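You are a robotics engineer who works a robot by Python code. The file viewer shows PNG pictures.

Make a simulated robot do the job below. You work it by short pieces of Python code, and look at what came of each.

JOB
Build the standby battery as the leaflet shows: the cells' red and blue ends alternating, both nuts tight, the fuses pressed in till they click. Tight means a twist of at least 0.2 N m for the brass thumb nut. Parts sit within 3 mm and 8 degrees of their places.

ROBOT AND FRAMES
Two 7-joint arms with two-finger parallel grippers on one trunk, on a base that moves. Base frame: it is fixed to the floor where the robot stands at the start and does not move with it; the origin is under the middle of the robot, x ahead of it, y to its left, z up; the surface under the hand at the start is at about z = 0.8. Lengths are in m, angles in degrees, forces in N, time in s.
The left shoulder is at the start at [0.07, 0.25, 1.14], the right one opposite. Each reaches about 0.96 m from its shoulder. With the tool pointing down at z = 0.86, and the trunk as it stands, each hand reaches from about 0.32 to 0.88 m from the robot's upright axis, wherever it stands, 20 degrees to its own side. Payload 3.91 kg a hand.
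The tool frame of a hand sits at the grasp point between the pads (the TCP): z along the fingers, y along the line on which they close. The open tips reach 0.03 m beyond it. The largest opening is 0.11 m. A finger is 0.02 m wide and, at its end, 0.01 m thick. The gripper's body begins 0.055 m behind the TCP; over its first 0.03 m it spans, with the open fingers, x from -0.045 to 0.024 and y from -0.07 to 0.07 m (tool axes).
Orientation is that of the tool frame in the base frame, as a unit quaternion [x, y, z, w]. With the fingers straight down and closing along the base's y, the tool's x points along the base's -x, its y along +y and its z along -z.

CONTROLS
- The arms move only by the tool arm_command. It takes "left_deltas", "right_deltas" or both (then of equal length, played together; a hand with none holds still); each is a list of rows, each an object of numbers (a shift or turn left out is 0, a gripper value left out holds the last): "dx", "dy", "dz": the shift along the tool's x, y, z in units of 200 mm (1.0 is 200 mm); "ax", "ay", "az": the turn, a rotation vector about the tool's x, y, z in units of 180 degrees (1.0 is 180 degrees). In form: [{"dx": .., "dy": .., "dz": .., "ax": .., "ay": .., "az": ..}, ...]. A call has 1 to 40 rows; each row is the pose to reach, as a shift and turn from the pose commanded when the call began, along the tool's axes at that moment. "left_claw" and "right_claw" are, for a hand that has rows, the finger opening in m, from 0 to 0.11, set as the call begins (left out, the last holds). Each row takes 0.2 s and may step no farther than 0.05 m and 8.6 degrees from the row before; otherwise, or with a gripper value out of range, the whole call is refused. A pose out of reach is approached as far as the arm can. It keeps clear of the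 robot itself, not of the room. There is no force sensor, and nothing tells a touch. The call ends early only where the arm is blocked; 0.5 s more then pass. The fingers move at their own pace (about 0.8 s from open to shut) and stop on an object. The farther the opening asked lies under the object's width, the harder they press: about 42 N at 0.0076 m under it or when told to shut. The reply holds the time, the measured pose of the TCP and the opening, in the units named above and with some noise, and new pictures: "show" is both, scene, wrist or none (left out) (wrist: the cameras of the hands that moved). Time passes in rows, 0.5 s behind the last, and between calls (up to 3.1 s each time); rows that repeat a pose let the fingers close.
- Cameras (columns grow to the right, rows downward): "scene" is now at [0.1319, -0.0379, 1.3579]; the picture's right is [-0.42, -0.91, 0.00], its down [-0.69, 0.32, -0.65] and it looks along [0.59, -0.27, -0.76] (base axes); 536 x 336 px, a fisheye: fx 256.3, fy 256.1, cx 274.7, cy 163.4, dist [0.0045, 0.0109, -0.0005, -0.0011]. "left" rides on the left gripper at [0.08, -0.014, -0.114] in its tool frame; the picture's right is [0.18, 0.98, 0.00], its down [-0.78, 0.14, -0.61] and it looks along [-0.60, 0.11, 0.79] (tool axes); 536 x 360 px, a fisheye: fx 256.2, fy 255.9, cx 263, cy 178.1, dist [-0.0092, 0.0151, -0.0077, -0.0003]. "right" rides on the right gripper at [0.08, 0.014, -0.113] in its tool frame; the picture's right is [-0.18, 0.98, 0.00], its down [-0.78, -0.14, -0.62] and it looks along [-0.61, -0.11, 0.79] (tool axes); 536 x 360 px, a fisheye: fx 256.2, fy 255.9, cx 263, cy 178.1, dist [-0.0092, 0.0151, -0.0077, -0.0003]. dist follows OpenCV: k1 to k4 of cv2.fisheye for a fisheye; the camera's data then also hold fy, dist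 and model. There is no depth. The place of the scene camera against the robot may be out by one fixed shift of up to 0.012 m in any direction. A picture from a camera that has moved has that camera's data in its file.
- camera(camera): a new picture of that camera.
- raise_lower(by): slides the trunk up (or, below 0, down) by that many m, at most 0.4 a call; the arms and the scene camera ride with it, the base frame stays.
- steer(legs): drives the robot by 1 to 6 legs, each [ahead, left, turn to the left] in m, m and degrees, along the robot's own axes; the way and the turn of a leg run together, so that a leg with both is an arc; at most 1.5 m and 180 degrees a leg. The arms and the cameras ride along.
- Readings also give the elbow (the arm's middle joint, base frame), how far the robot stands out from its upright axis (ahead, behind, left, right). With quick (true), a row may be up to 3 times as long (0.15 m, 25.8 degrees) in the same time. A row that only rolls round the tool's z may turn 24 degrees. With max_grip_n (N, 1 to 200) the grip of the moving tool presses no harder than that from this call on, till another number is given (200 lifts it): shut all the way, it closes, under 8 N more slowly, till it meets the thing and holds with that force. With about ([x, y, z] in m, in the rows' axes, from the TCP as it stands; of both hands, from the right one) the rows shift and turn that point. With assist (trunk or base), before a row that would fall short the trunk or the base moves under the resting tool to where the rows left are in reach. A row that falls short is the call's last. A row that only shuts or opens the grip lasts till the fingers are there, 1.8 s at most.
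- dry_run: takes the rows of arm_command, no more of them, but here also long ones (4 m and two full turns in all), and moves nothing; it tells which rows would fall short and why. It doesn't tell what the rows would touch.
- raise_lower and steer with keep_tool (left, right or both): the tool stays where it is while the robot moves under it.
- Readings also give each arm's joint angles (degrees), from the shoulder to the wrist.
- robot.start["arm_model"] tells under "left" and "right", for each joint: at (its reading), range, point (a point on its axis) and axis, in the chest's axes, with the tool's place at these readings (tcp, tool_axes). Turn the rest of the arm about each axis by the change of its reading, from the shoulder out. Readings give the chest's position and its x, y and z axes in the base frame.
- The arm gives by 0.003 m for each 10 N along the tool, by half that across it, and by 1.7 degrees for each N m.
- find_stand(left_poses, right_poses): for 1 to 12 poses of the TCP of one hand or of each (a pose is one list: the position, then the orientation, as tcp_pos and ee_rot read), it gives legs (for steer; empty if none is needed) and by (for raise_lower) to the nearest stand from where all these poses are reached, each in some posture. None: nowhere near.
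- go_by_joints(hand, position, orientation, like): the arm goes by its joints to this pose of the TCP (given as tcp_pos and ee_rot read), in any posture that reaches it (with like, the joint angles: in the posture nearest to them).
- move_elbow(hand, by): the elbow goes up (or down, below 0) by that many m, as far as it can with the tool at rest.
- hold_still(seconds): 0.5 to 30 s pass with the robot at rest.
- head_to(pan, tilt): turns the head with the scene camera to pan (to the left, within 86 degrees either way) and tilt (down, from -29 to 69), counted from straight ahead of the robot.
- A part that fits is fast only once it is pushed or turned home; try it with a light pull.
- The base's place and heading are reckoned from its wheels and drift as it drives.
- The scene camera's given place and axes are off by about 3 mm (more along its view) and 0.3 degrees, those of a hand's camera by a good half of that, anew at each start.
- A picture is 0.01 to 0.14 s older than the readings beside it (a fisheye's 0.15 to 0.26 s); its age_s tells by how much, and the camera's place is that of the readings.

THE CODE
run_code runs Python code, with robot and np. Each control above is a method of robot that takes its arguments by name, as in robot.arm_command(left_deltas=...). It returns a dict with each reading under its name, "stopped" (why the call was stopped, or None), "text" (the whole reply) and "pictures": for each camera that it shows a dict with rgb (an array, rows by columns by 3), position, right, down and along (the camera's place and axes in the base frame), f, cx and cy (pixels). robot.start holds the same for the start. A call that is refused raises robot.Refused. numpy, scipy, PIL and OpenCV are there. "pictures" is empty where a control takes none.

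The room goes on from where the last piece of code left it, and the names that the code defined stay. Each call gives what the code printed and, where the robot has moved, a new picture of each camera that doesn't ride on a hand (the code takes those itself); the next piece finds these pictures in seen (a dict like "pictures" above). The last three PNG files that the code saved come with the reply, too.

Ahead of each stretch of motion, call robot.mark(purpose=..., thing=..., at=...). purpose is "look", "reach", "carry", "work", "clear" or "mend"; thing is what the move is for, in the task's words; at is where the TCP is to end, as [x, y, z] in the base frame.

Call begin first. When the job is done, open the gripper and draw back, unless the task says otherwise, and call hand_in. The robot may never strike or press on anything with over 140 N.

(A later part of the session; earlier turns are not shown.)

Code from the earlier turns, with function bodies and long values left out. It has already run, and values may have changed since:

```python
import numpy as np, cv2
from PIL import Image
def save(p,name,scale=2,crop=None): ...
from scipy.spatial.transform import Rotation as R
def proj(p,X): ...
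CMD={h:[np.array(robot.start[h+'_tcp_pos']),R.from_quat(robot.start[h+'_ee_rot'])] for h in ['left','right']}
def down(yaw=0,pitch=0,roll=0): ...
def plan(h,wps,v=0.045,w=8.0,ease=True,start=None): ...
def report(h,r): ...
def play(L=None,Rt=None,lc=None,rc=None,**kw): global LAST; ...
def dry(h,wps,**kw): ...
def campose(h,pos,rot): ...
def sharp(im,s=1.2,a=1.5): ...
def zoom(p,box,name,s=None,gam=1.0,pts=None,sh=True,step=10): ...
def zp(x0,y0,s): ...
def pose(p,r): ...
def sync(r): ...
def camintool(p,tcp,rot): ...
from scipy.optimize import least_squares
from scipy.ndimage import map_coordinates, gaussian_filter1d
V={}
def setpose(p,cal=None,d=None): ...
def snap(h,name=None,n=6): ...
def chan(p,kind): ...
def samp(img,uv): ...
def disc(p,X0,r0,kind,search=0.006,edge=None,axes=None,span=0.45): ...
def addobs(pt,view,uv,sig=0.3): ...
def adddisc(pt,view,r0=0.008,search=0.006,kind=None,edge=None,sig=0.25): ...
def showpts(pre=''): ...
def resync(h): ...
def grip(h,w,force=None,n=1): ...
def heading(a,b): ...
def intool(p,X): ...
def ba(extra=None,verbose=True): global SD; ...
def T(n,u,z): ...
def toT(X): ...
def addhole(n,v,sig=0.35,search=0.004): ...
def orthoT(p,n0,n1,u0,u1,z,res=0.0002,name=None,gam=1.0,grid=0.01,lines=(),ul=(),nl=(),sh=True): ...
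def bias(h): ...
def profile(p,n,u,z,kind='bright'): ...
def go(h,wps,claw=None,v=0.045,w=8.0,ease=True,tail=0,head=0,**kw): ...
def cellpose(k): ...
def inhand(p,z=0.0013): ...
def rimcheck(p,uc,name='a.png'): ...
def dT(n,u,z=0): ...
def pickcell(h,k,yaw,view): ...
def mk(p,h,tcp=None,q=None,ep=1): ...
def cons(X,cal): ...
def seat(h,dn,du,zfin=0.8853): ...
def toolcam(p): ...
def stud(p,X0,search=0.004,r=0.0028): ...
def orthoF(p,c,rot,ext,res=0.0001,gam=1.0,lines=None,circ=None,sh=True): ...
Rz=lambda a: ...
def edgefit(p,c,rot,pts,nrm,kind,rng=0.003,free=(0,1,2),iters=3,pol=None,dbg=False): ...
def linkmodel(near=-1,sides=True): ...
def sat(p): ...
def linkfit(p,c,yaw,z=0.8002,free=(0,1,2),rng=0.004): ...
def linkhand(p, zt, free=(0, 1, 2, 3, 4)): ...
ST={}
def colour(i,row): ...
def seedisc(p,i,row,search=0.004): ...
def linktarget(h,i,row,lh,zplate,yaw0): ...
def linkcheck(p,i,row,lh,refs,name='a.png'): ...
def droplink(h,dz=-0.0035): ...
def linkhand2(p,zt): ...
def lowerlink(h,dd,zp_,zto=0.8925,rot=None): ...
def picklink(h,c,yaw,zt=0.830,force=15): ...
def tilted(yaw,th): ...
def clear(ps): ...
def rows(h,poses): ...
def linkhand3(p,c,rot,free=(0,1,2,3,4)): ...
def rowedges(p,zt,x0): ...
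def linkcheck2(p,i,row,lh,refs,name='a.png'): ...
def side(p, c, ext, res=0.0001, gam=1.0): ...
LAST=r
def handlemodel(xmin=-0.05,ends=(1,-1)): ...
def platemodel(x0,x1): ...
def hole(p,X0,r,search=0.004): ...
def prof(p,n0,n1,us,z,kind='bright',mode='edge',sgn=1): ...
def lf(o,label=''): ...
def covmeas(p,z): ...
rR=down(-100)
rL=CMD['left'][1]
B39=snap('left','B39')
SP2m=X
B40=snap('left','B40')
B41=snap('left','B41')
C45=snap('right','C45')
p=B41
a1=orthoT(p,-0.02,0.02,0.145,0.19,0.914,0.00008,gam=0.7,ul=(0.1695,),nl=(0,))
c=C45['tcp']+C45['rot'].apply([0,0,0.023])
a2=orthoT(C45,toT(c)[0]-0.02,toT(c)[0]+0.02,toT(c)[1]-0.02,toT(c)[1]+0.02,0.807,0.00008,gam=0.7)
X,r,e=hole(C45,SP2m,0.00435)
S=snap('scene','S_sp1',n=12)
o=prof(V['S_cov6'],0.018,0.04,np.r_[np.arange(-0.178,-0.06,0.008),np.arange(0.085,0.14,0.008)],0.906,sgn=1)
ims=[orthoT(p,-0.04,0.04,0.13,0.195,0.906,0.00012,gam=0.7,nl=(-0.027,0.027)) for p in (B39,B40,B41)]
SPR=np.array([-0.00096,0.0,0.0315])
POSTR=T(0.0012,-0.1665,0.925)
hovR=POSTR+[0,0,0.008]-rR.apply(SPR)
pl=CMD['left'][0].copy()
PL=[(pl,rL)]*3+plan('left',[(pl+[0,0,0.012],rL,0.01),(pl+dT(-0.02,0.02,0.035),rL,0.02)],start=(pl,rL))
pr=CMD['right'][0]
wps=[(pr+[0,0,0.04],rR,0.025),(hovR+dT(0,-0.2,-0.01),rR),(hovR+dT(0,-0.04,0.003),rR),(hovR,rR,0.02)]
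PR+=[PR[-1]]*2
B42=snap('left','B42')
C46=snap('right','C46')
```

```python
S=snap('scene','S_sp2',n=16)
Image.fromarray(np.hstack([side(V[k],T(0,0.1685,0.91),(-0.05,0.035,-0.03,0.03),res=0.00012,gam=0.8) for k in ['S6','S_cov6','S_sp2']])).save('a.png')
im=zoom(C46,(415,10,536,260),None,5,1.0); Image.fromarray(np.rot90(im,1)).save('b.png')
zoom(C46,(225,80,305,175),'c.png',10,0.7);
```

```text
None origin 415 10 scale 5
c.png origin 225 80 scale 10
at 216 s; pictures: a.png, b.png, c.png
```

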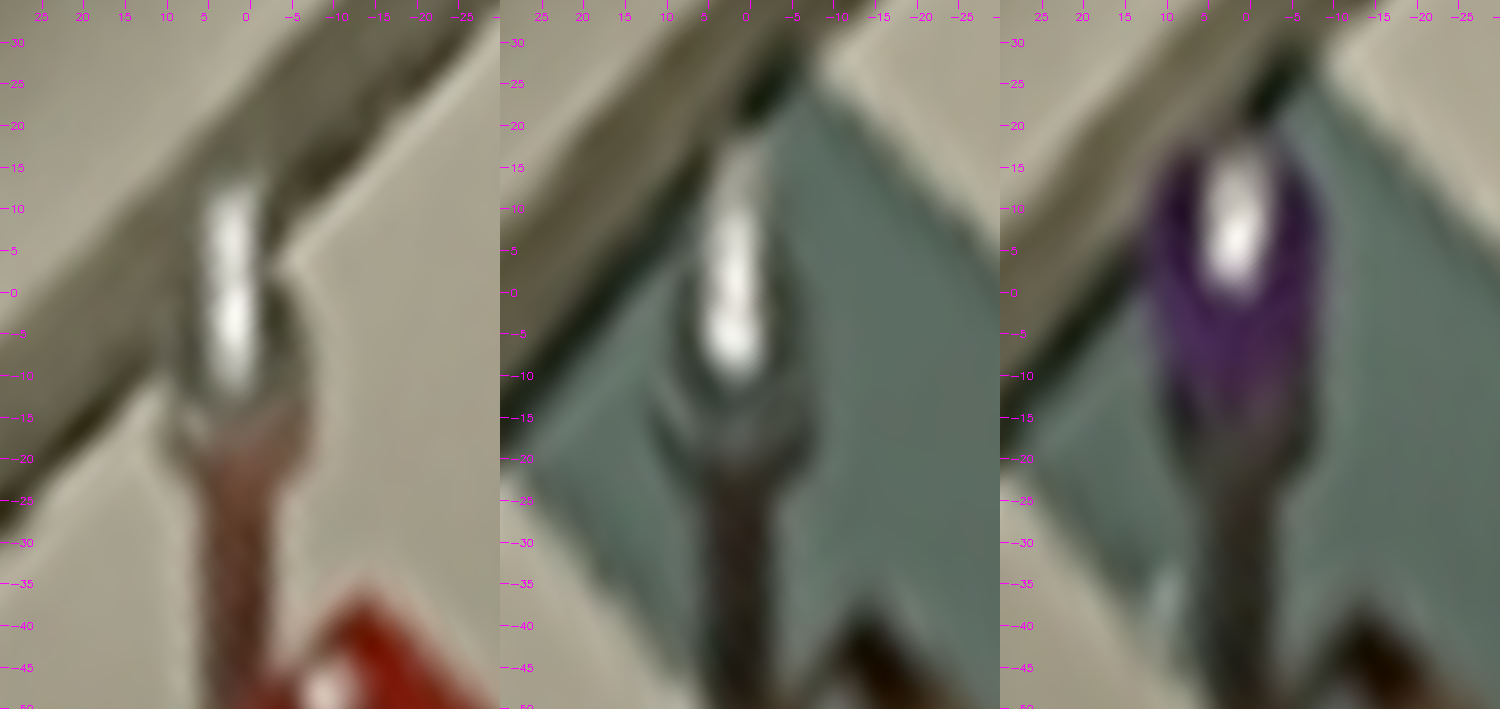

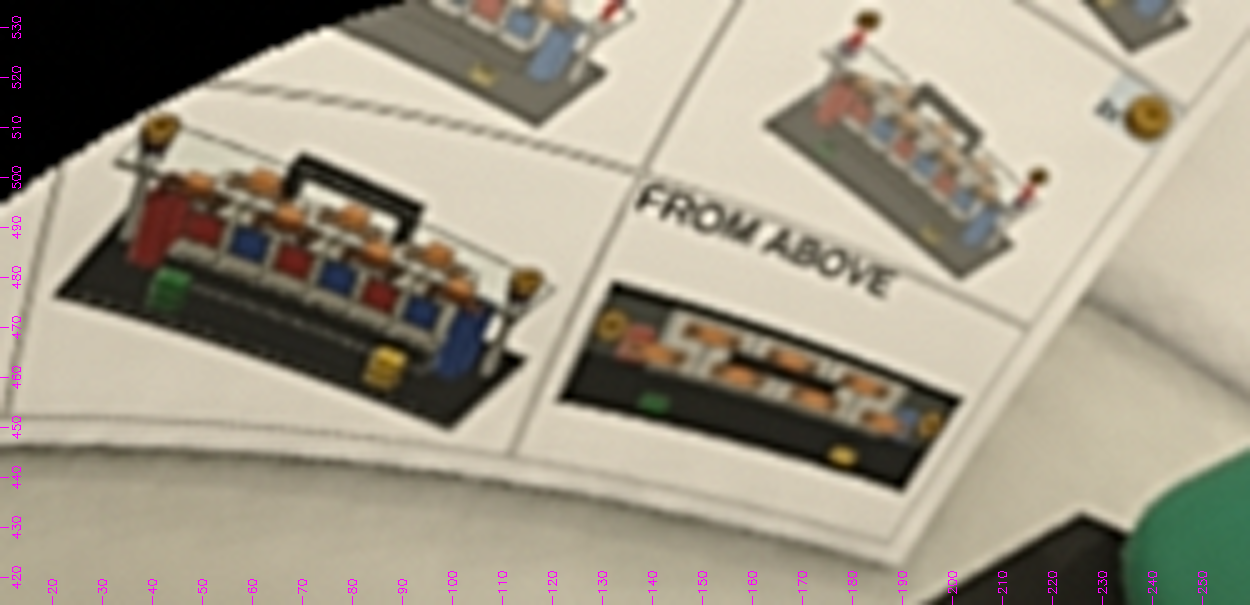

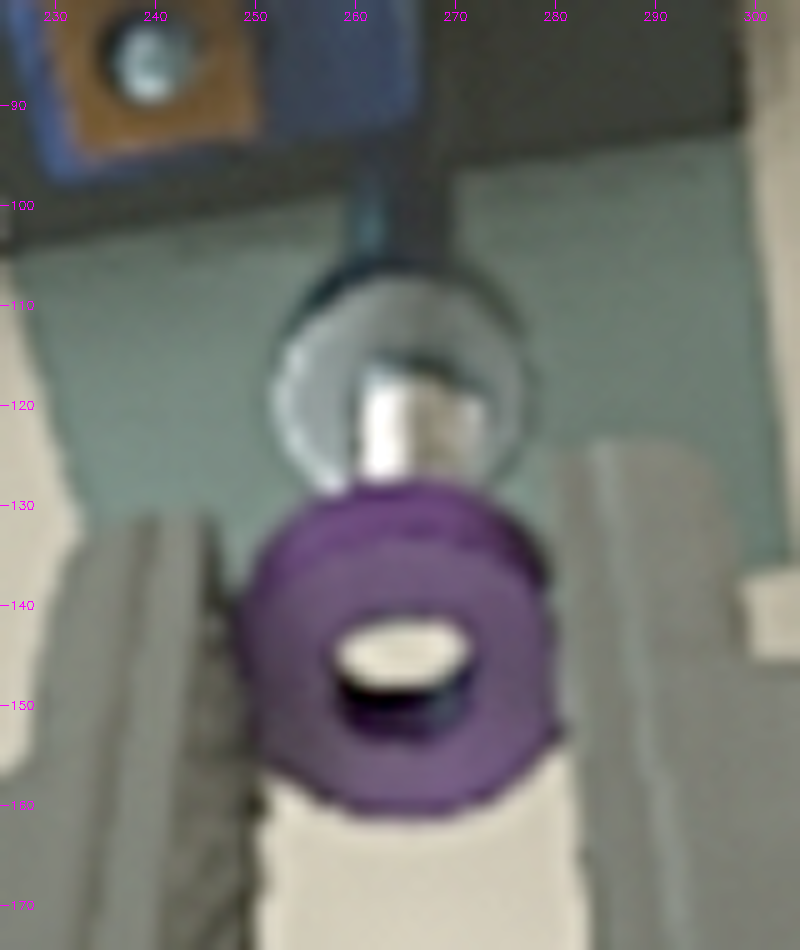

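```python
p=C46
zs=p['tcp'][2]-0.0235
a1=orthoT(p,-0.018,0.018,-0.19,-0.145,0.902,0.00008,gam=0.7,ul=(-0.167,),nl=(0.001,))
a3=orthoT(p,-0.018,0.018,-0.19,-0.145,zs,0.00008,gam=0.6,ul=(-0.167,),nl=(0.001,))
Image.fromarray(np.hstack([a1,a3])).save('a.png')
for k in [(7,-1),(6,-1),(6,1)]:
    X,r,e=stud(p,T(*ST[k],0.8945)); print(k,np.round((toT(X)[:2])*1e3,2))
X,r,e=disc(p,T(0.001,-0.167,0.902),0.0095,'bright',0.002,span=0.25); print('collar',toT(X),r,e)
print('spacer',toT(p['tcp']+p['rot'].apply([-0.00096,0,0.0235])), 'cam',toT(p['position']))
```

```text
(7, -1) [ -12.94 -139.54]
(6, -1) [-12.84 -99.78]
(6, 1) [ 15.11 -99.7 ]
collar [ 0.00153051 -0.16708586  0.902     ] 0.010012336359146088 0.00015049683519622985
spacer [ 6.09439539e-04 -1.68915713e-01  9.40597720e-01] cam [ 0.01461333 -0.08590551  1.07916855]
at 216 s; pictures: a.png
```

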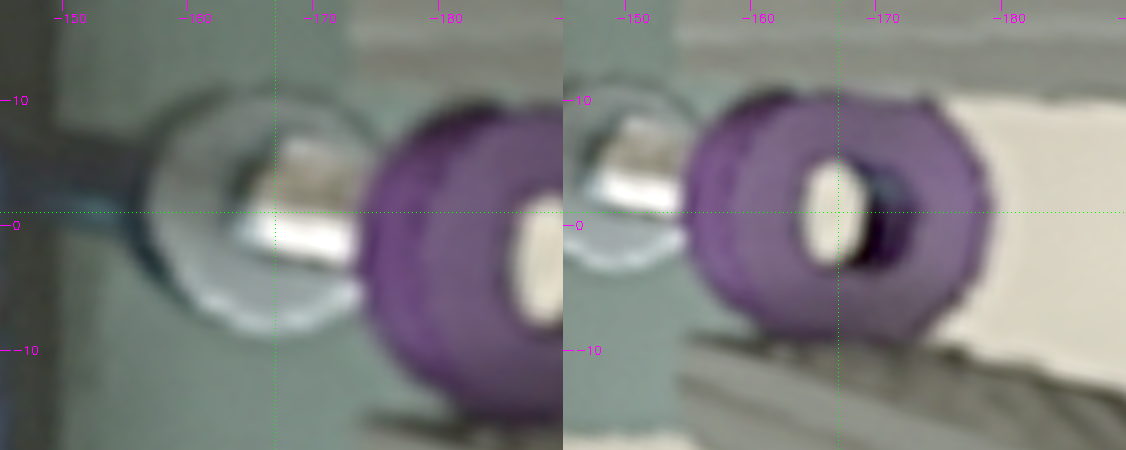

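```python
pr=CMD['right'][0]+dT(0.0007,0.0017)
pr[2]=0.959
robot.mark(purpose='carry',thing='second purple spacer',at=[float(pr[0]),float(pr[1]),0.9375])
go('right',[(pr,rR,0.004),(pr+[0,0,-0.0068],rR,0.003)],tail=1)
C47=snap('right','C47'); p=C47
zs=p['tcp'][2]-0.0235
a1=orthoT(p,-0.018,0.018,-0.19,-0.145,0.902,0.00008,gam=0.7,ul=(-0.167,),nl=(0.001,))
a3=orthoT(p,-0.018,0.018,-0.19,-0.145,zs,0.00008,gam=0.6,ul=(-0.167,),nl=(0.001,))
Image.fromarray(np.hstack([a1,a3])).save('a.png')
```

```text
right t 217.7 pos [ 0.5759 -0.1741  0.9531] err mm [-1.3 -1.   0.9] rot err [ 0.18  0.15 -0.07] w 0.0199 J [82.1, 31.5, -91.4, 118.8, -98.7, 88.4, -2.6]
at 218 s; pictures: scene, a.png
```

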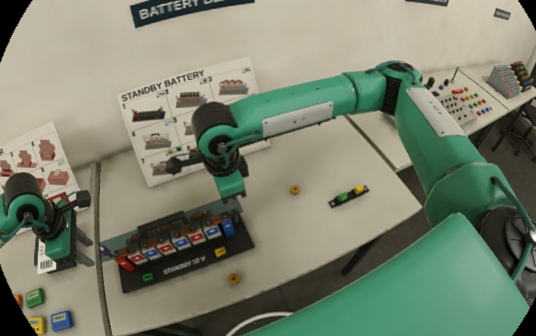

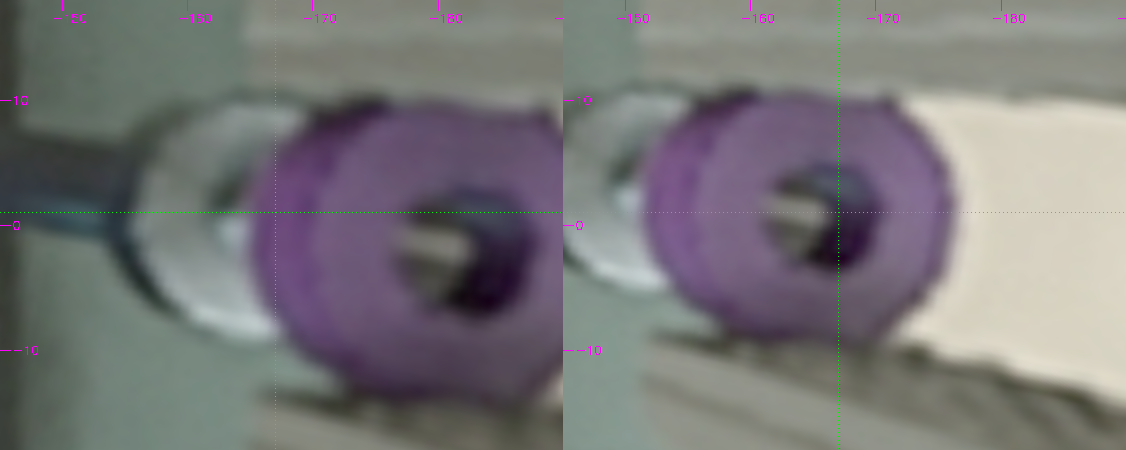

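```python
pr=CMD['right'][0].copy(); pr[2]=0.9367
go('right',[(pr,rR,0.004)],tail=1)
C48=snap('right','C48'); p=C48
zs=p['tcp'][2]-0.0235
a1=orthoT(p,-0.018,0.018,-0.19,-0.145,0.902,0.00008,gam=0.7,ul=(-0.167,),nl=(0.001,))
a3=orthoT(p,-0.018,0.018,-0.19,-0.145,zs,0.00008,gam=0.6,ul=(-0.167,),nl=(0.001,))
Image.fromarray(np.hstack([a1,a3])).save('a.png')
print(LAST["right joints allow a turn about the tool's z of"])
N1=np.array([0.453,-0.090,0.811]); N2=np.array([0.578,-0.368,0.811])
for nm,N in (('n1',N1),('n2',N2)):
  for k,p in V.items():
    if p['rgb'].shape[0]!=360: continue
    uv=proj(p,N); d=np.linalg.norm(N-p['position'])
    if 20<uv[0]<516 and 15<uv[1]<200 and d<0.42:
        X,r,e=disc(p,N,0.013,'orange',0.008,span=0.3); X2,r2,e2=hole(p,X,0.0043,0.004)
        print(nm,k,np.round(uv),round(d,3),np.round(X,4),round(r*1e3,1),np.round(X2,4),round(r2*1e3,1))
```

```text
right t 219.2 pos [ 0.5761 -0.173   0.9402] err mm [-1.1  0.1  3.5] rot err [ 0.16 -0.01 -0.07] w 0.0199 J [81.0, 31.4, -92.2, 118.5, -100.2, 87.6, -2.8] 
[180.0, -170.0]
n1 L0 [225.  23.] 0.39 [ 0.453  -0.0895  0.811 ] 12.7 [ 0.453  -0.0894  0.811 ] 3.2
n1 B10 [418.  54.] 0.268 [ 0.4525 -0.0918  0.811 ] 13.1 [ 0.4516 -0.0916  0.811 ] 4.0
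n1 B11 [405.  47.] 0.294 [ 0.454  -0.0904  0.811 ] 13.0 [ 0.453  -0.0901  0.811 ] 3.9
n1 C3 [140. 130.] 0.281 [ 0.4528 -0.0899  0.811 ] 12.9 [ 0.4524 -0.09    0.811 ] 4.1
n1 C4 [154. 112.] 0.32 [ 0.4528 -0.0901  0.811 ] 13.0 [ 0.4521 -0.0903  0.811 ] 4.2
n1 C5 [115. 133.] 0.321 [ 0.4535 -0.0897  0.811 ] 13.1 [ 0.453  -0.0894  0.811 ] 3.7
n1 C6 [ 90. 164.] 0.277 [ 0.4541 -0.0888  0.811 ] 13.0 [ 0.4538 -0.0887  0.811 ] 3.9
n1 C7 [152. 161.] 0.295 [ 0.4533 -0.0893  0.811 ] 13.0 [ 0.453  -0.0895  0.811 ] 3.9
n1 C18 [177. 189.] 0.39 [ 0.4623 -0.0915  0.811 ] 13.7 [ 0.4608 -0.0922  0.811 ] 2.8
n1 C39 [182. 175.] 0.362 [ 0.4533 -0.0882  0.811 ] 12.9 [ 0.4527 -0.0888  0.811 ] 3.8
n1 C40 [179. 175.] 0.36 [ 0.4546 -0.0892  0.811 ] 12.8 [ 0.454  -0.0897  0.811 ] 4.0
n1 C41 [179. 175.] 0.361 [ 0.4543 -0.0897  0.811 ] 13.0 [ 0.4535 -0.0901  0.811 ] 3.8
n1 C42 [180. 177.] 0.361 [ 0.4549 -0.0883  0.811 ] 12.7 [ 0.4545 -0.0885  0.811 ] 3.7
n1 C46 [134.  61.] 0.308 [ 0.4535 -0.0906  0.811 ] 13.0 [ 0.4529 -0.0901  0.811 ] 3.6
n1 C47 [130.  65.] 0.298 [ 0.4527 -0.0892  0.811 ] 13.0 [ 0.4519 -0.0892  0.811 ] 3.9
n1 C48 [125.  70.] 0.287 [ 0.4537 -0.0881  0.811 ] 13.0 [ 0.4529 -0.0882  0.811 ] 4.1
n2 C1 [360. 139.] 0.294 [ 0.5759 -0.3676  0.811 ] 14.2 [ 0.5775 -0.3677  0.811 ] 3.8
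n2 C2 [379. 171.] 0.248 [ 0.5771 -0.3675  0.811 ] 13.2 [ 0.5776 -0.368   0.811 ] 3.9
n2 C5 [386.  67.] 0.273 [ 0.5775 -0.3668  0.811 ] 13.2 [ 0.5773 -0.3674  0.811 ] 4.0
n2 C6 [415.  88.] 0.222 [ 0.5784 -0.367   0.811 ] 13.1 [ 0.5783 -0.3673  0.811 ] 4.1
n2 C8 [ 51. 113.] 0.369 [ 0.5779 -0.367   0.811 ] 12.8 [ 0.5776 -0.3667  0.811 ] 3.8
n2 C9 [ 21. 137.] 0.334 [ 0.5771 -0.3666  0.811 ] 12.9 [ 0.5768 -0.3661  0.811 ] 3.8
n2 C35 [198. 197.] 0.412 [ 0.5767 -0.3666  0.811 ] 12.9 [ 0.5763 -0.366   0.811 ] 3.3
at 219 s; pictures: scene, a.png
```

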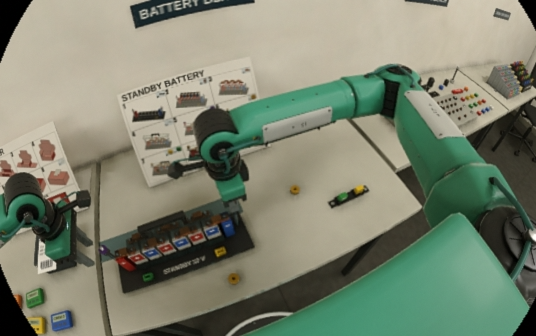

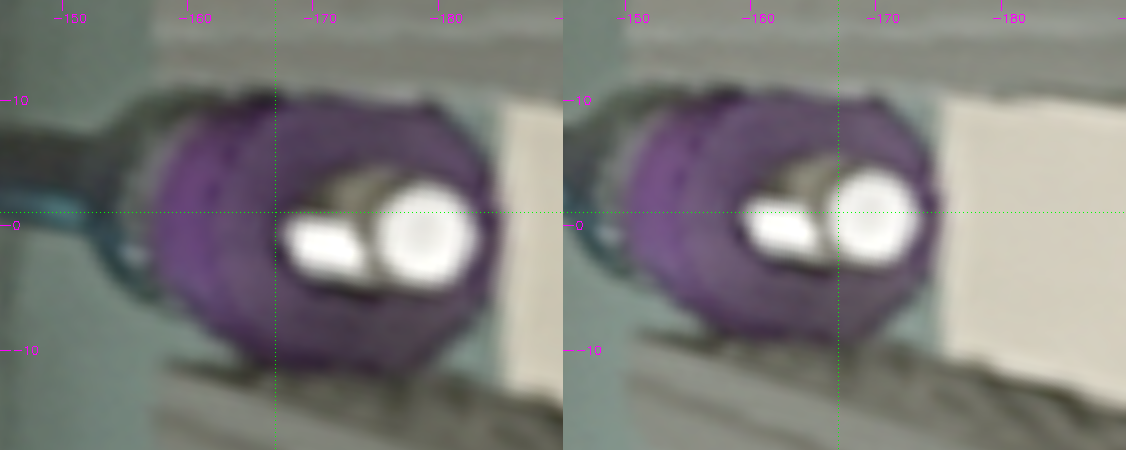

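```python
N1=np.array([0.453,-0.0902,0.811]); N2=np.array([0.5775,-0.3672,0.811])
pr=CMD['right'][0].copy(); pr[2]=0.9393
yR=-25; yL=120
wR=[(pr+[0,0,0.035],down(-98),0.02),((pr+N2)/2*[1,1,0]+[0,-0.02,0.965],down(-62)),(N2+[0,0,0.055],down(yR),0.03)]
wL=[(T(-0.125,0.09,0.965),down(95)),(N1+dT(0,0.03,0.10),down(115)),(N1+[0,0,0.055],down(yL),0.03)]
print(dry('right',wR)['text']); print(dry('left',wL)['text'])
PR=plan('right',wR,start=(pr,rR)); PL=plan('left',wL); print(len(PR),len(PL))
```

```text
13 every row is in reach
every row is in reach
11 every row is in reach
every row is in reach
13 11
at 219 s; pictures: scene
```

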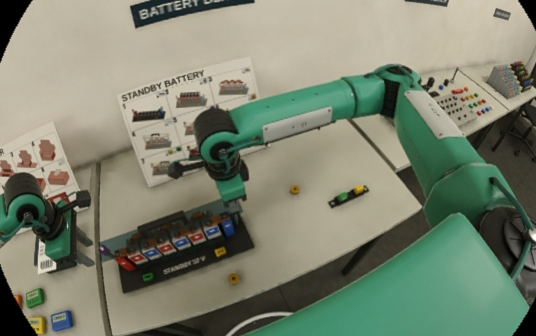

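```python
robot.mark(purpose='clear',thing='second purple spacer',at=[float(x) for x in pr+[0,0,0.02]])
play(Rt=[(pr,rR),(pr,rR),(pr+[0,0,0.006],rR),(pr+[0,0,0.02],rR)],rc=0.046)
robot.mark(purpose='reach',thing='brass thumb nuts',at=[float(x) for x in N2+[0,0,0.019]])
wR=[(pr+[0,-0.01,0.037],down(-95),0.02),((pr+N2)/2*[1,1,0]+[0,-0.02,0.965],down(-62)),(N2+[0,0,0.055],down(yR),0.03)]
PR=plan('right',wR); PL=[tuple(CMD['left'])]*2+plan('left',wL)
PL+=[PL[-1]]*2
play(L=PL,Rt=PR,lc=0.046)
B43=snap('left','B43'); C49=snap('right','C49')
save(B43,'a.png',2); save(C49,'b.png',2)
ims=[]
for p,N in ((B43,N1),(C49,N2)):
    X,r,e=hole(p,N,0.0043,0.005); print(X,r,e,intool(p,X))
    ims.append(orthoF(p,X,Rz(0),(-0.022,0.022,-0.022,0.022),0.00007,gam=0.8))
Image.fromarray(np.hstack(ims)).save('c.png')
```

```text
right t 220.5 pos [ 0.5774 -0.1747  0.9603] err mm [ 0.2 -1.6  1. ] rot err [ 0.09  0.07 -0.07] w 0.0461 J [82.5, 31.5, -90.7, 119.0, -97.9, 89.0, -2.6] 
left t 224.2 pos [ 0.4532 -0.09    0.868 ] err mm [0.2 0.2 2. ] rot err [-0.18  0.37 -0.  ] w 0.046 J [69.8, 15.9, -100.0, 125.1, -114.8, 88.7, 61.5] 
right t 224.2 pos [ 0.5754 -0.3685  0.8657] err mm [-2.1 -1.3 -0.3] rot err [ 0.    0.   -0.18] w 0.0461 J [76.4, 55.8, -98.1, 115.4, -105.7, 76.0, -103.1] 
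[ 0.45357846 -0.08815135  0.811     ] 0.004159186646843716 0.0001173748721218738 [-0.00138533 -0.0016622   0.05699016]
[ 0.57735954 -0.36708073  0.811     ] 0.004048168005150623 6.585534227369471e-05 [-0.00116942  0.00211816  0.0547    ]
at 224 s; pictures: scene, a.png, b.png, c.png
```

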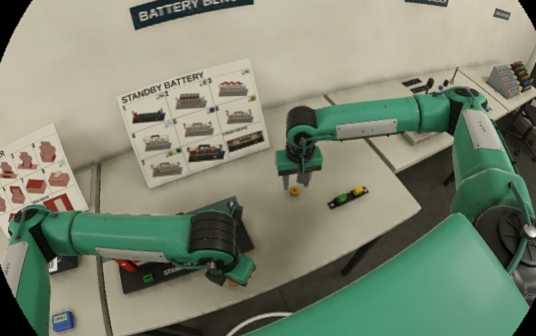

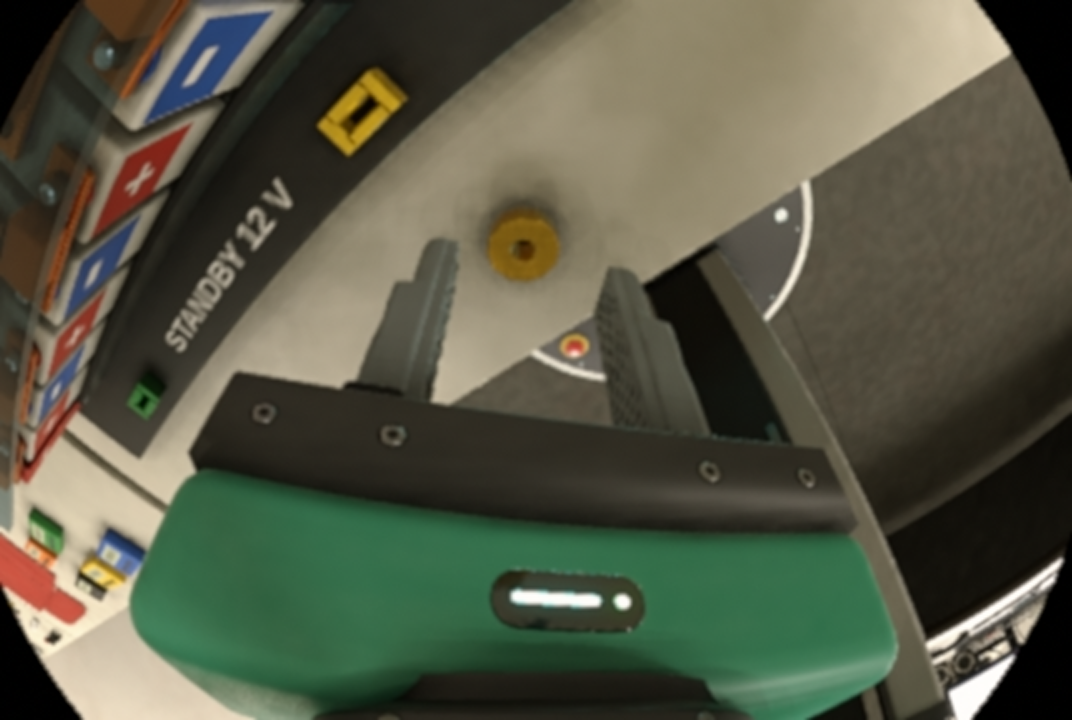

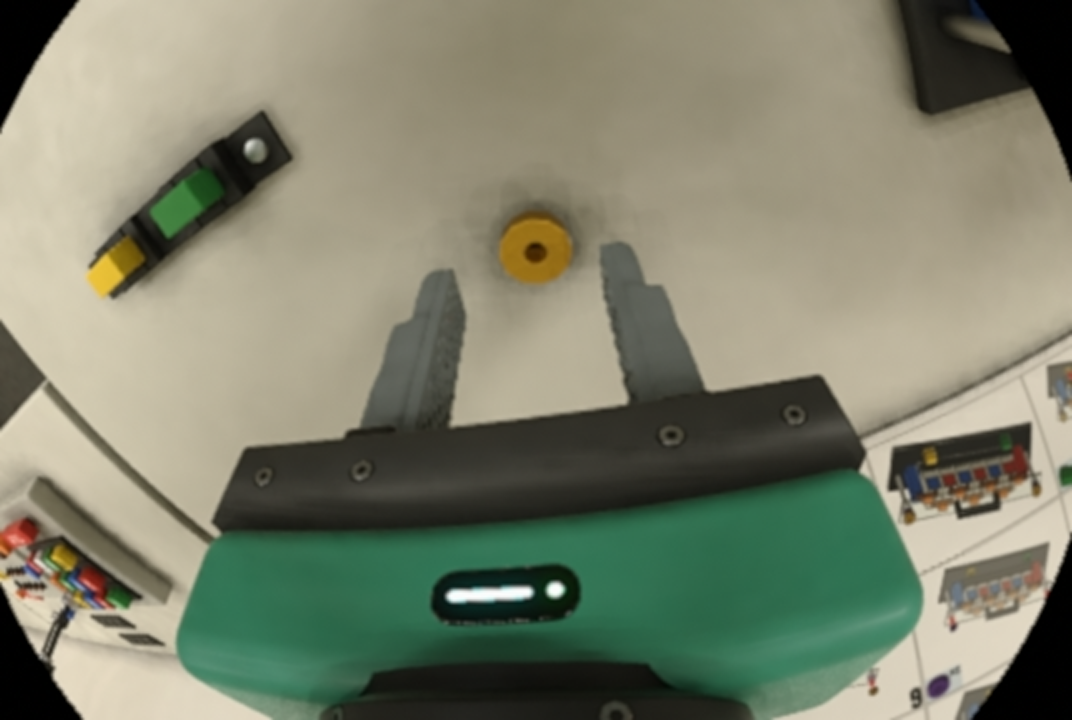

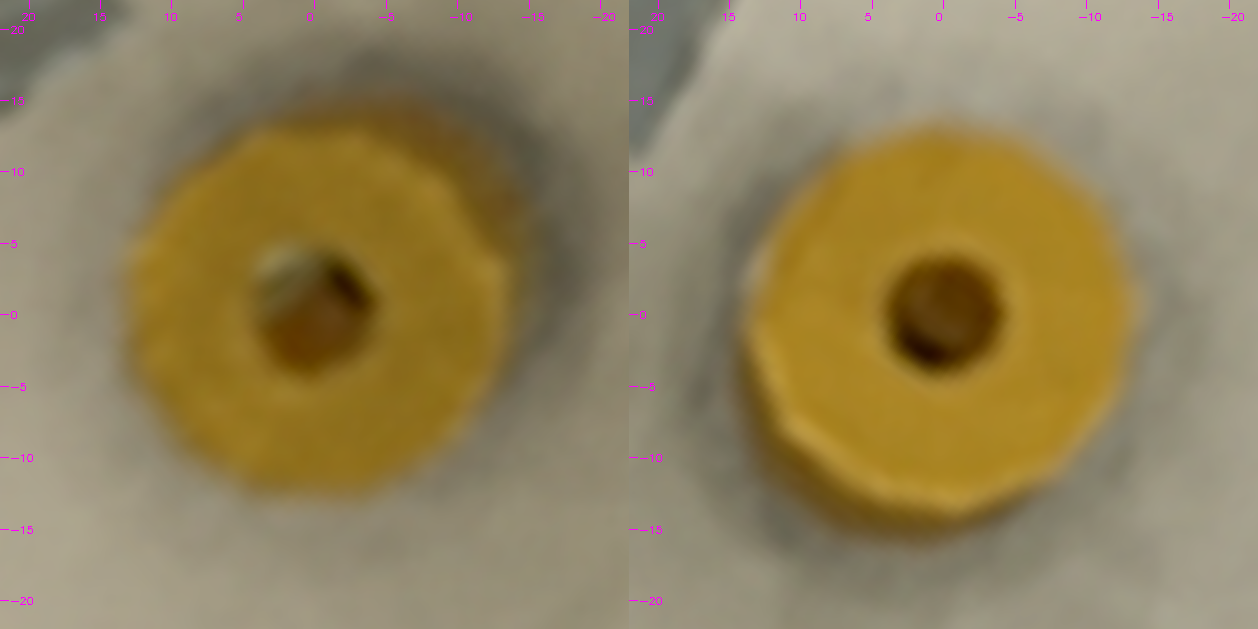

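```python
def gon(p,X,r=0.0132,kind='orange',ths=None):
    """phase (deg, world heading of a flat's normal mod 30), centre, radius of the 12-gon top"""
    img=chan(p,kind); th=np.radians(np.arange(0,360,2.0)) if ths is None else np.radians(ths)
    rs=np.linspace(r*0.8,r*1.2,81); D=np.stack([np.cos(th),np.sin(th),0*th],1)
    val=samp(img,proj(p,np.array(X)+D[:,None,:]*rs[None,:,None])); gr=-gaussian_filter1d(val,3,axis=1,order=1)
    j=gr.argmax(1); w=gr.max(1); ok=(w>0.4*np.percentile(w,70))&(j>1)&(j<79); rr=rs[j]
    best=None
    for ph in np.arange(0,30,5.):
        def f(x):
            a=(np.degrees(th)-x[3]+15)%30-15
            return (x[2]/np.cos(np.radians(a))+x[0]*np.cos(th)+x[1]*np.sin(th)-rr)[ok]
        s=least_squares(f,[0,0,r,ph],loss='cauchy',f_scale=0.0001,x_scale=[.001,.001,.001,5])
        if best is None or s.cost<best.cost: best=s
    x=best.x; return x[3]%30,np.array(X)+[x[0],x[1],0],x[2],np.median(np.abs(best.fun))
print(gon(B43,[0.45358,-0.08815,0.811])); print(gon(C49,[0.57736,-0.36708,0.811]))
rL=down(120); rR=down(-10)
pl=CMD['left'][0]+CMD['left'][1].apply([-0.001,-0.00166,0]); pl[2]=0.8298
pr=CMD['right'][0]+CMD['right'][1].apply([-0.0014,0.0021,0]); pr[2]=0.8298
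robot.mark(purpose='reach',thing='brass thumb nuts',at=[float(x) for x in pr])
PL=plan('left',[(pl+[0,0,0.018],rL,0.015),(pl,rL,0.01)]); PR=plan('right',[(pr+[0,0,0.016],rR,0.015),(pr,rR,0.01)])
PR+=[PR[-1]]
play(L=PL,Rt=PR)
B44=snap('left','B44'); C50=snap('right','C50')
ims=[]
for p,N in ((B44,N1),(C50,N2)):
    X,r,e=hole(p,N,0.0043,0.005); print(X,r,e,intool(p,X)); g=gon(p,X); print(g,intool(p,g[1]))
    ims.append(orthoF(p,X,p['rot']*R.from_euler('x',180,degrees=True),(-0.025,0.025,-0.03,0.03),0.0001,gam=0.8))
Image.fromarray(np.hstack(ims)).save('c.png')
```

```text
(np.float64(26.72878464936443), array([ 0.45392451, -0.08823172,  0.811     ]), np.float64(0.012981203523219166), np.float64(0.0001230813610936573))
(np.float64(18.525850258793653), array([ 0.57698447, -0.36690394,  0.811     ]), np.float64(0.013124818952443459), np.float64(0.00010963017446198684))
left t 225.5 pos [ 0.4536 -0.0882  0.8299] err mm [-0.3  0.3  0.1] rot err [-0.08  0.31 -0.  ] w 0.046 J [66.9, 16.3, -103.0, 122.4, -119.1, 86.1, 59.9] 
right t 225.5 pos [ 0.5783 -0.3665  0.8302] err mm [-1.4 -0.6  0.4] rot err [ 0.11 -0.01 -0.1 ] w 0.0461 J [73.9, 54.0, -100.2, 112.5, -108.6, 72.5, -118.0] 
[ 0.45410058 -0.08948347  0.811     ] 0.004199188131219186 0.00013141827883641263 [0.00138949 0.00010491 0.01889884]
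(np.float64(29.844941916465196), array([ 0.45426054, -0.08969751,  0.811     ]), np.float64(0.01278829299215057), np.float64(0.00012724375813348912)) [1.65482677e-03 7.34005951e-05 1.88982807e-02]
[ 0.57645222 -0.36690028  0.811     ] 0.004018148906685542 4.427015386434087e-05 [ 0.00174559 -0.00075632  0.01919884]
(np.float64(19.79597913354688), array([ 0.57602436, -0.3667689 ,  0.811     ]), np.float64(0.013083397031027372), np.float64(7.481136187056491e-05)) [ 0.00218986 -0.000702    0.01919903]
at 226 s; pictures: scene, c.png
```

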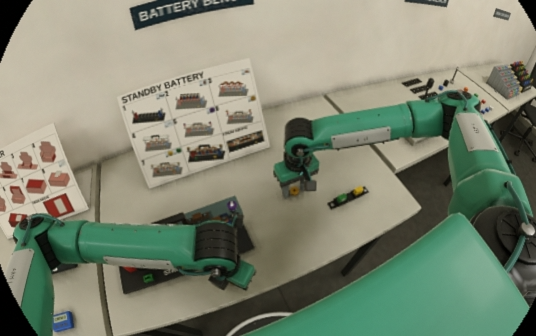

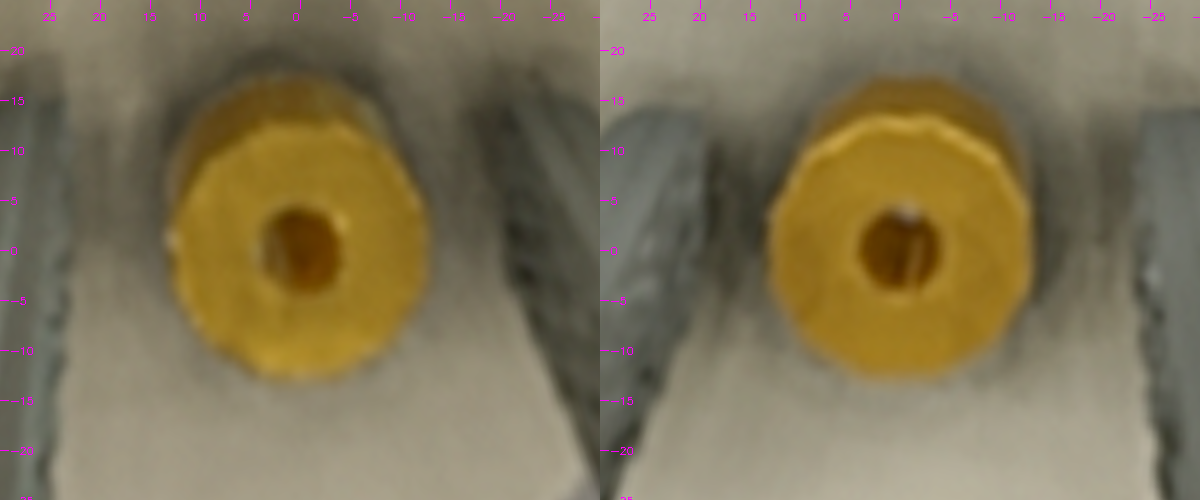

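```python
play(L=[tuple(CMD['left'])],Rt=[tuple(CMD['right'])],lc=0.0,rc=0.0,max_grip_n=15)
B45=snap('left','B45'); C51=snap('right','C51')
NUT={}
ims=[]
for h,p,N in (('left',B45,N1),('right',C51,N2)):
    N=np.array([N[0],N[1],0.8088])
    X,r,e=hole(p,N,0.0043,0.005); print(X,r,e,intool(p,X)); g=gon(p,X); print(g,intool(p,g[1]))
    NUT[h]=intool(p,X)
    ims.append(orthoF(p,X,p['rot']*R.from_euler('x',180,degrees=True),(-0.025,0.025,-0.03,0.03),0.0001,gam=0.8))
Image.fromarray(np.hstack(ims)).save('c.png')
POSTL=T(0.0,0.169,0.925); POSTR=T(0.0015,-0.166,0.925)
hl=POSTL+[0,0,0.042]; hr=POSTR+[0,0,0.042]
pl=CMD['left'][0]; pr=CMD['right'][0]
wL=[(pl+[0,0,0.05],down(128),0.025),(T(-0.12,-0.02,0.95),down(170)),(T(-0.07,0.11,0.972),down(220)),(hl+dT(-0.012,-0.005,0.003),down(256)),(hl,down(264),0.012)]
wR=[(pr+[0,0,0.05],down(-3),0.025),((pr+hr)/2*[1,1,0]+[0,0,0.96],down(25)),(hr+dT(0,-0.02,0.003),down(52)),(hr,down(57),0.015)]
print(dry('left',wL)['text'],dry('right',wR)['text'])
```

```text
left t 227.6 pos [ 0.454  -0.0882  0.8303] err mm [0.1 0.3 0.5] rot err [-0.1   0.06 -0.  ] w 0.0264 J [67.0, 16.3, -103.0, 122.4, -119.2, 86.2, 60.0] 
right t 227.6 pos [ 0.5781 -0.3666  0.8302] err mm [-1.6 -0.7  0.4] rot err [ 0.13  0.22 -0.1 ] w 0.0253 J [73.8, 53.9, -100.1, 112.4, -108.4, 72.7, -118.0] 
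[ 0.45315894 -0.08752544  0.8088    ] 0.004424639408956562 0.00013374528206951033 [-0.0010262   0.00035389  0.02149963]
(np.float64(0.3396021764510184), array([ 0.45330876, -0.08769963,  0.8088    ]), np.float64(0.013087905781294805), np.float64(0.00012519250255248714)) [-0.00080045  0.00031123  0.02149978]
[ 0.57883271 -0.36684786  0.8088    ] 0.004261207142829717 9.655633300695169e-05 [-0.00085386 -0.00015065  0.02139641]
(np.float64(24.28050259886996), array([ 0.57838405, -0.36688188,  0.8088    ]), np.float64(0.013487811200490044), np.float64(0.00011545642400053163)) [-0.00041812 -0.00026281  0.02139804]
21 every row is in reach
12 every row is in reach
every row is in reach every row is in reach
at 228 s; pictures: scene, c.png
```

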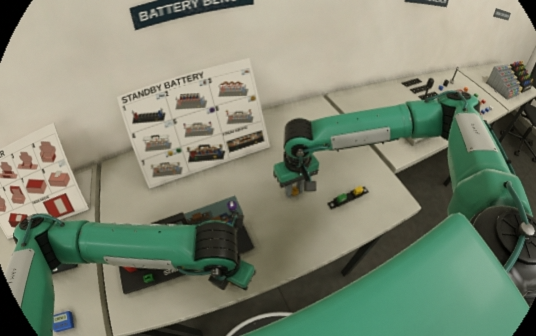

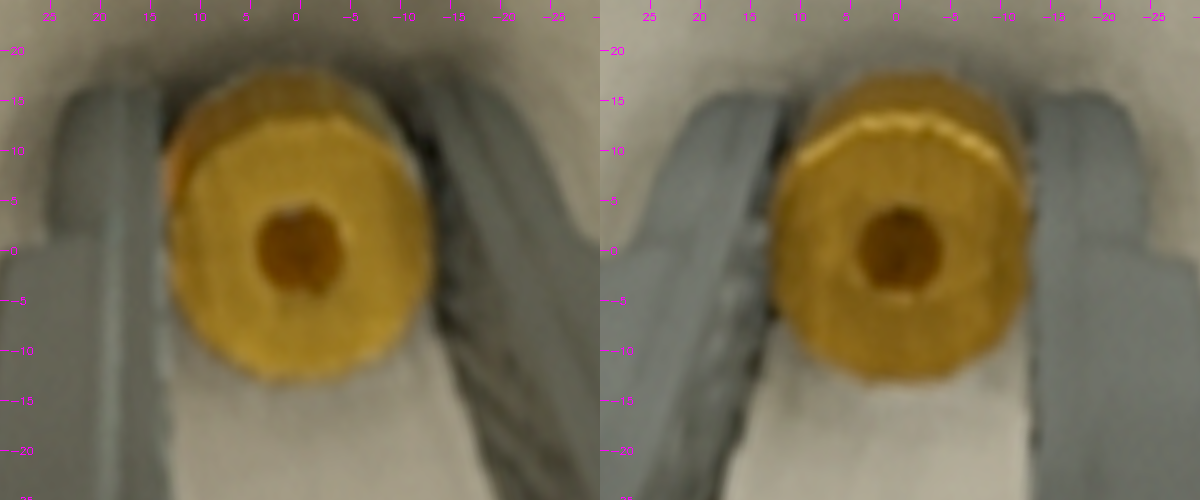

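```python
NUT={'left':np.array([-0.00055,0.0003,0.0208]),'right':np.array([-0.0003,-0.0002,0.0207])}
robot.mark(purpose='carry',thing='brass thumb nuts',at=[float(x) for x in hr])
PL=plan('left',wL); PL+=[PL[-1]]*2
PR=plan('right',wR,v=0.03,w=5); PR=[tuple(CMD['right'])]*max(0,len(PL)-2-len(PR))+PR
play(L=PL,Rt=PR)
B46=snap('left','B46'); C52=snap('right','C52')
save(B46,'a.png',2); save(C52,'b.png',2)
print({k:v for k,v in LAST.items() if 'allow' in k})
```

```text
left t 233.1 pos [0.6312 0.1537 0.9659] err mm [-2.  -1.3 -1.1] rot err [ 0.09  0.08 -0.  ] w 0.0264 J [67.6, 59.7, -74.1, 126.2, -101.2, 93.7, 158.9] 
right t 233.1 pos [ 0.5759 -0.1772  0.9677] err mm [-0.6 -2.   0.7] rot err [ 0.05 -0.1   0.07] w 0.0252 J [86.7, 31.6, -95.9, 119.3, -96.4, 84.7, -159.2] 
{"left joints allow a turn about the tool's z of": [330.0, -10.0], "right joints allow a turn about the tool's z of": [330.0, -10.0]}
at 233 s; pictures: scene, a.png, b.png
```

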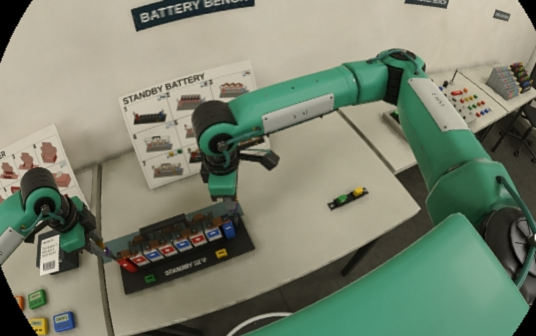

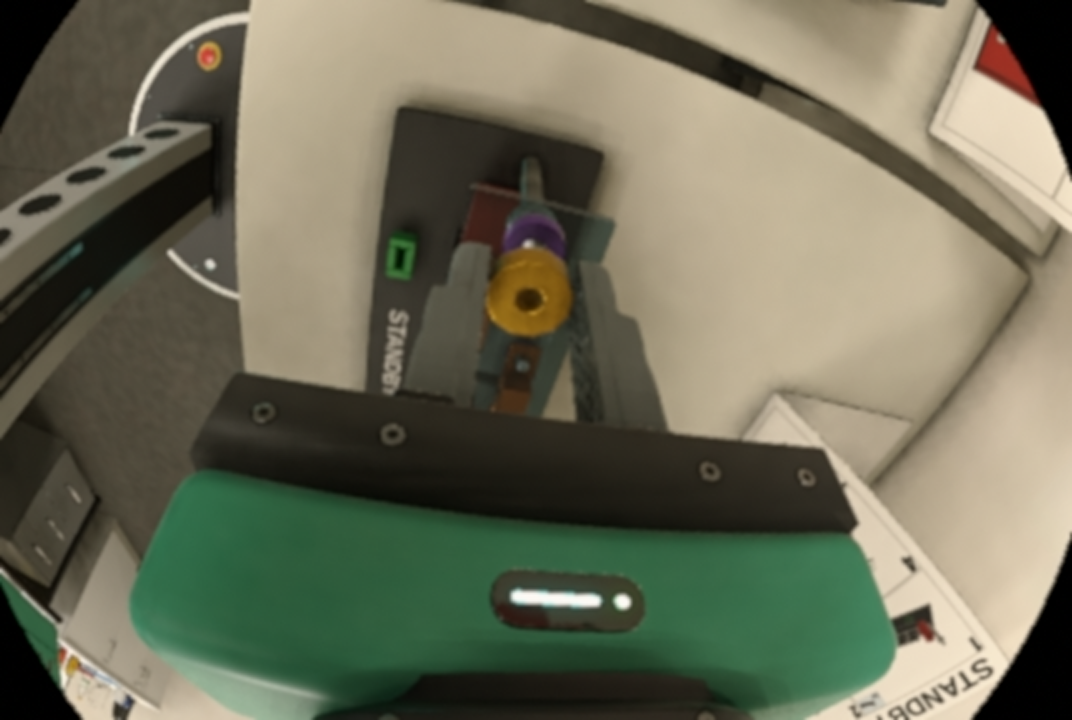

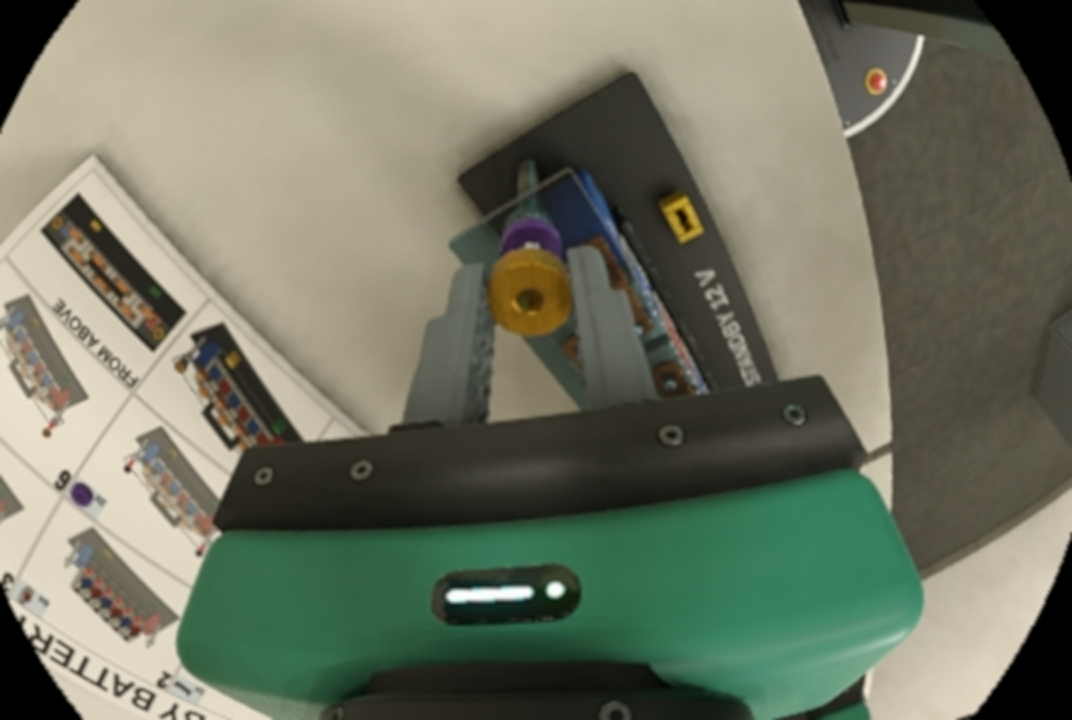

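```python
FLIP=R.from_euler('x',180,degrees=True)
def toolortho(p,z,ext=(-0.02,0.022,-0.018,0.018),res=0.00008,gam=0.7,circ=None):
    """plane z (base), origin under the TCP, x up = tool x, y left = -tool y"""
    ax=p['rot'].apply([0,0,1]); c=p['tcp']+ax*(z-p['tcp'][2])/ax[2]
    return orthoF(p,c,p['rot']*FLIP,ext,res,gam,circ=circ)
rowsim=[]
for h,p in (('left',B46),('right',C52)):
    rowsim.append(np.hstack([toolortho(p,0.909,circ=[(0,0,0.0105)]),toolortho(p,0.917,circ=[(0,0,0.0105),(0,0,0.004)]),toolortho(p,p['tcp'][2]-NUT[h][2],circ=[(0,0,0.0133),(0,0,0.0043)])]))
Image.fromarray(np.vstack(rowsim)).save('a.png')
```

```text
at 233 s; pictures: a.png
```

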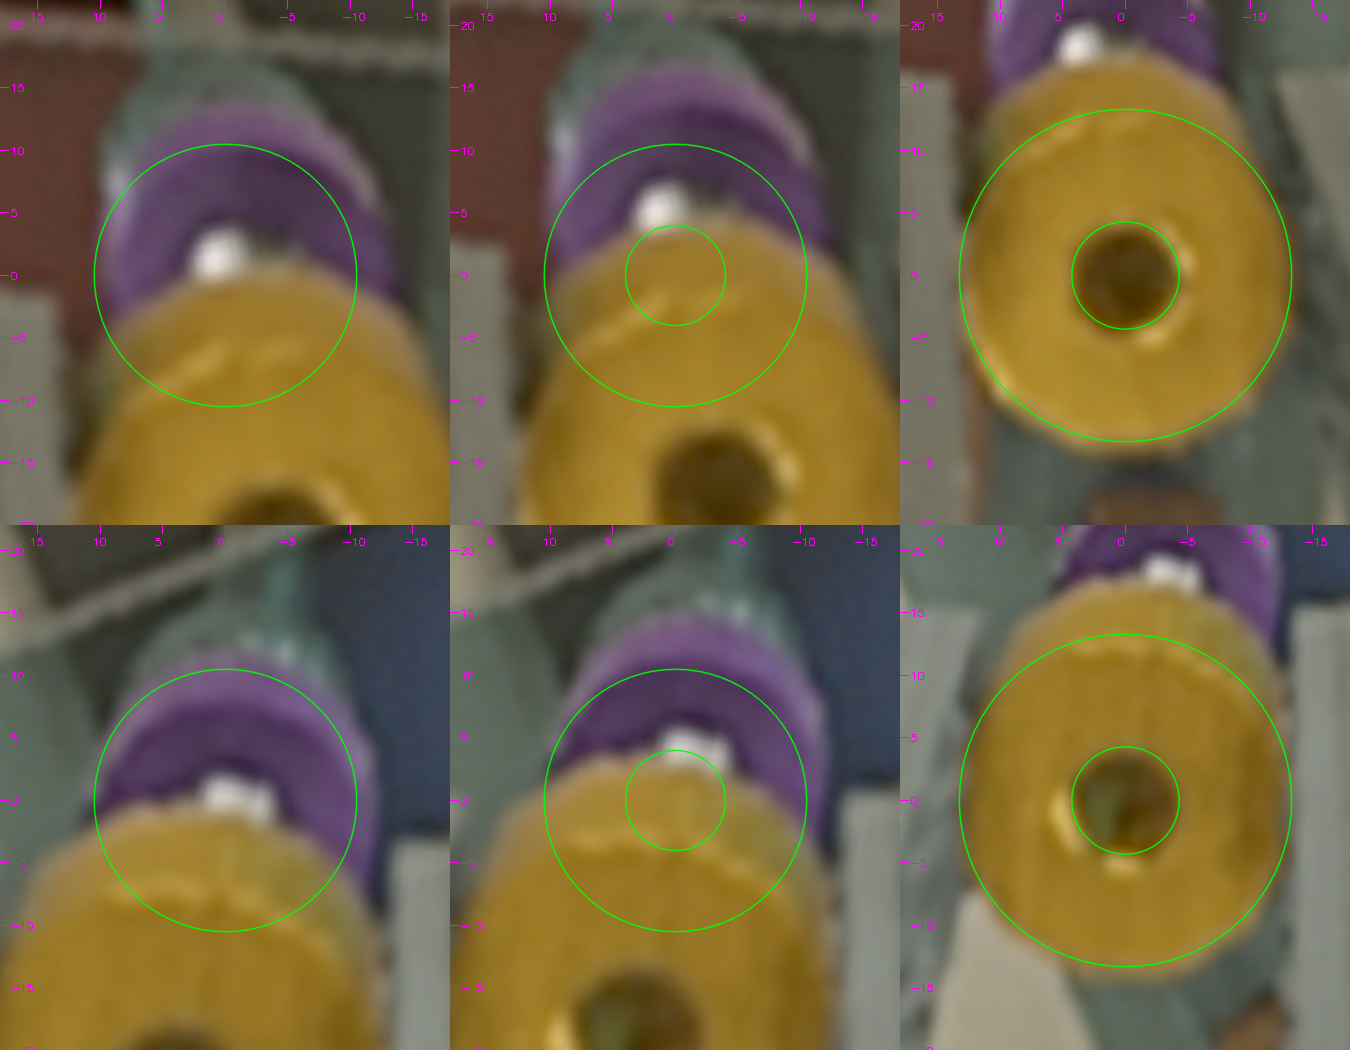

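```python
def arcfit(p,z,r,x0,y0,kind,angs=np.arange(-75,76,4.),rng=0.0025,sgn=1):
    """fit centre (tool x,y) of a circle of known radius in base plane z, using the arc that faces the camera"""
    img=chan(p,kind) if isinstance(kind,str) else kind
    ax=p['rot'].apply([0,0,1]); c0=p['tcp']+ax*(z-p['tcp'][2])/ax[2]; ex=p['rot'].apply([1,0,0]); ey=p['rot'].apply([0,1,0])
    c=np.array([x0,y0],float); th=np.radians(angs)
    for it in range(3):
        rs=np.linspace(r-rng,r+rng,61); D=np.cos(th)[:,None]*ex+np.sin(th)[:,None]*ey
        val=samp(img,proj(p,c0+c[0]*ex+c[1]*ey+D[:,None,:]*rs[None,:,None])); gr=-sgn*gaussian_filter1d(val,3,axis=1,order=1)
        j=gr.argmax(1); w=gr.max(1); ok=(w>0.35*np.percentile(w,70))&(j>1)&(j<59)
        s=least_squares(lambda x:(r+x[0]*np.cos(th)+x[1]*np.sin(th)-rs[j])[ok],[0,0],loss='cauchy',f_scale=0.0002,x_scale=0.001)
        c=c+s.x; rng=max(rng*0.7,0.0012)
    return c,np.median(np.abs(s.fun))
for h,p,g in (('left',B46,(0.003,0.0016)),('right',C52,(0.0007,0.001))):
    c,e=arcfit(p,0.909,0.0105,*g,'purple'); print(h,'bottom',c*1e3,e*1e3)
    c2,e=arcfit(p,0.917,0.0105,*g,'dark',angs=np.arange(-55,56,4.),rng=0.0015); print(h,'top',c2*1e3,e*1e3)
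    X,r,e=hole(p,p['tcp']+p['rot'].apply(NUT[h]),0.0043,0.001); print('nut',intool(p,X)*1e3,r)
    print('post in T',toT(p['tcp']+p['rot'].apply([c[0],c[1],0.05])))
```

```text
left bottom [2.94722941 1.44200519] 0.18498497194866914
left top [3.22529116 1.262735  ] 0.07865997838800864
nut [-0.40236526 -0.07951007 20.80076179] 0.004160875460791101
post in T [-5.38049250e-04  1.70468860e-01  9.15901901e-01]
right bottom [0.77026157 0.82053795] 0.14252911112521033
right top [0.9570955  0.82210254] 0.08286873451276727
nut [-0.44668354 -0.05434132 20.70011849] 0.004199811887039378
post in T [ 3.30584459e-04 -1.68436513e-01  9.17697964e-01]
at 233 s; pictures: none, as the robot has not moved
```

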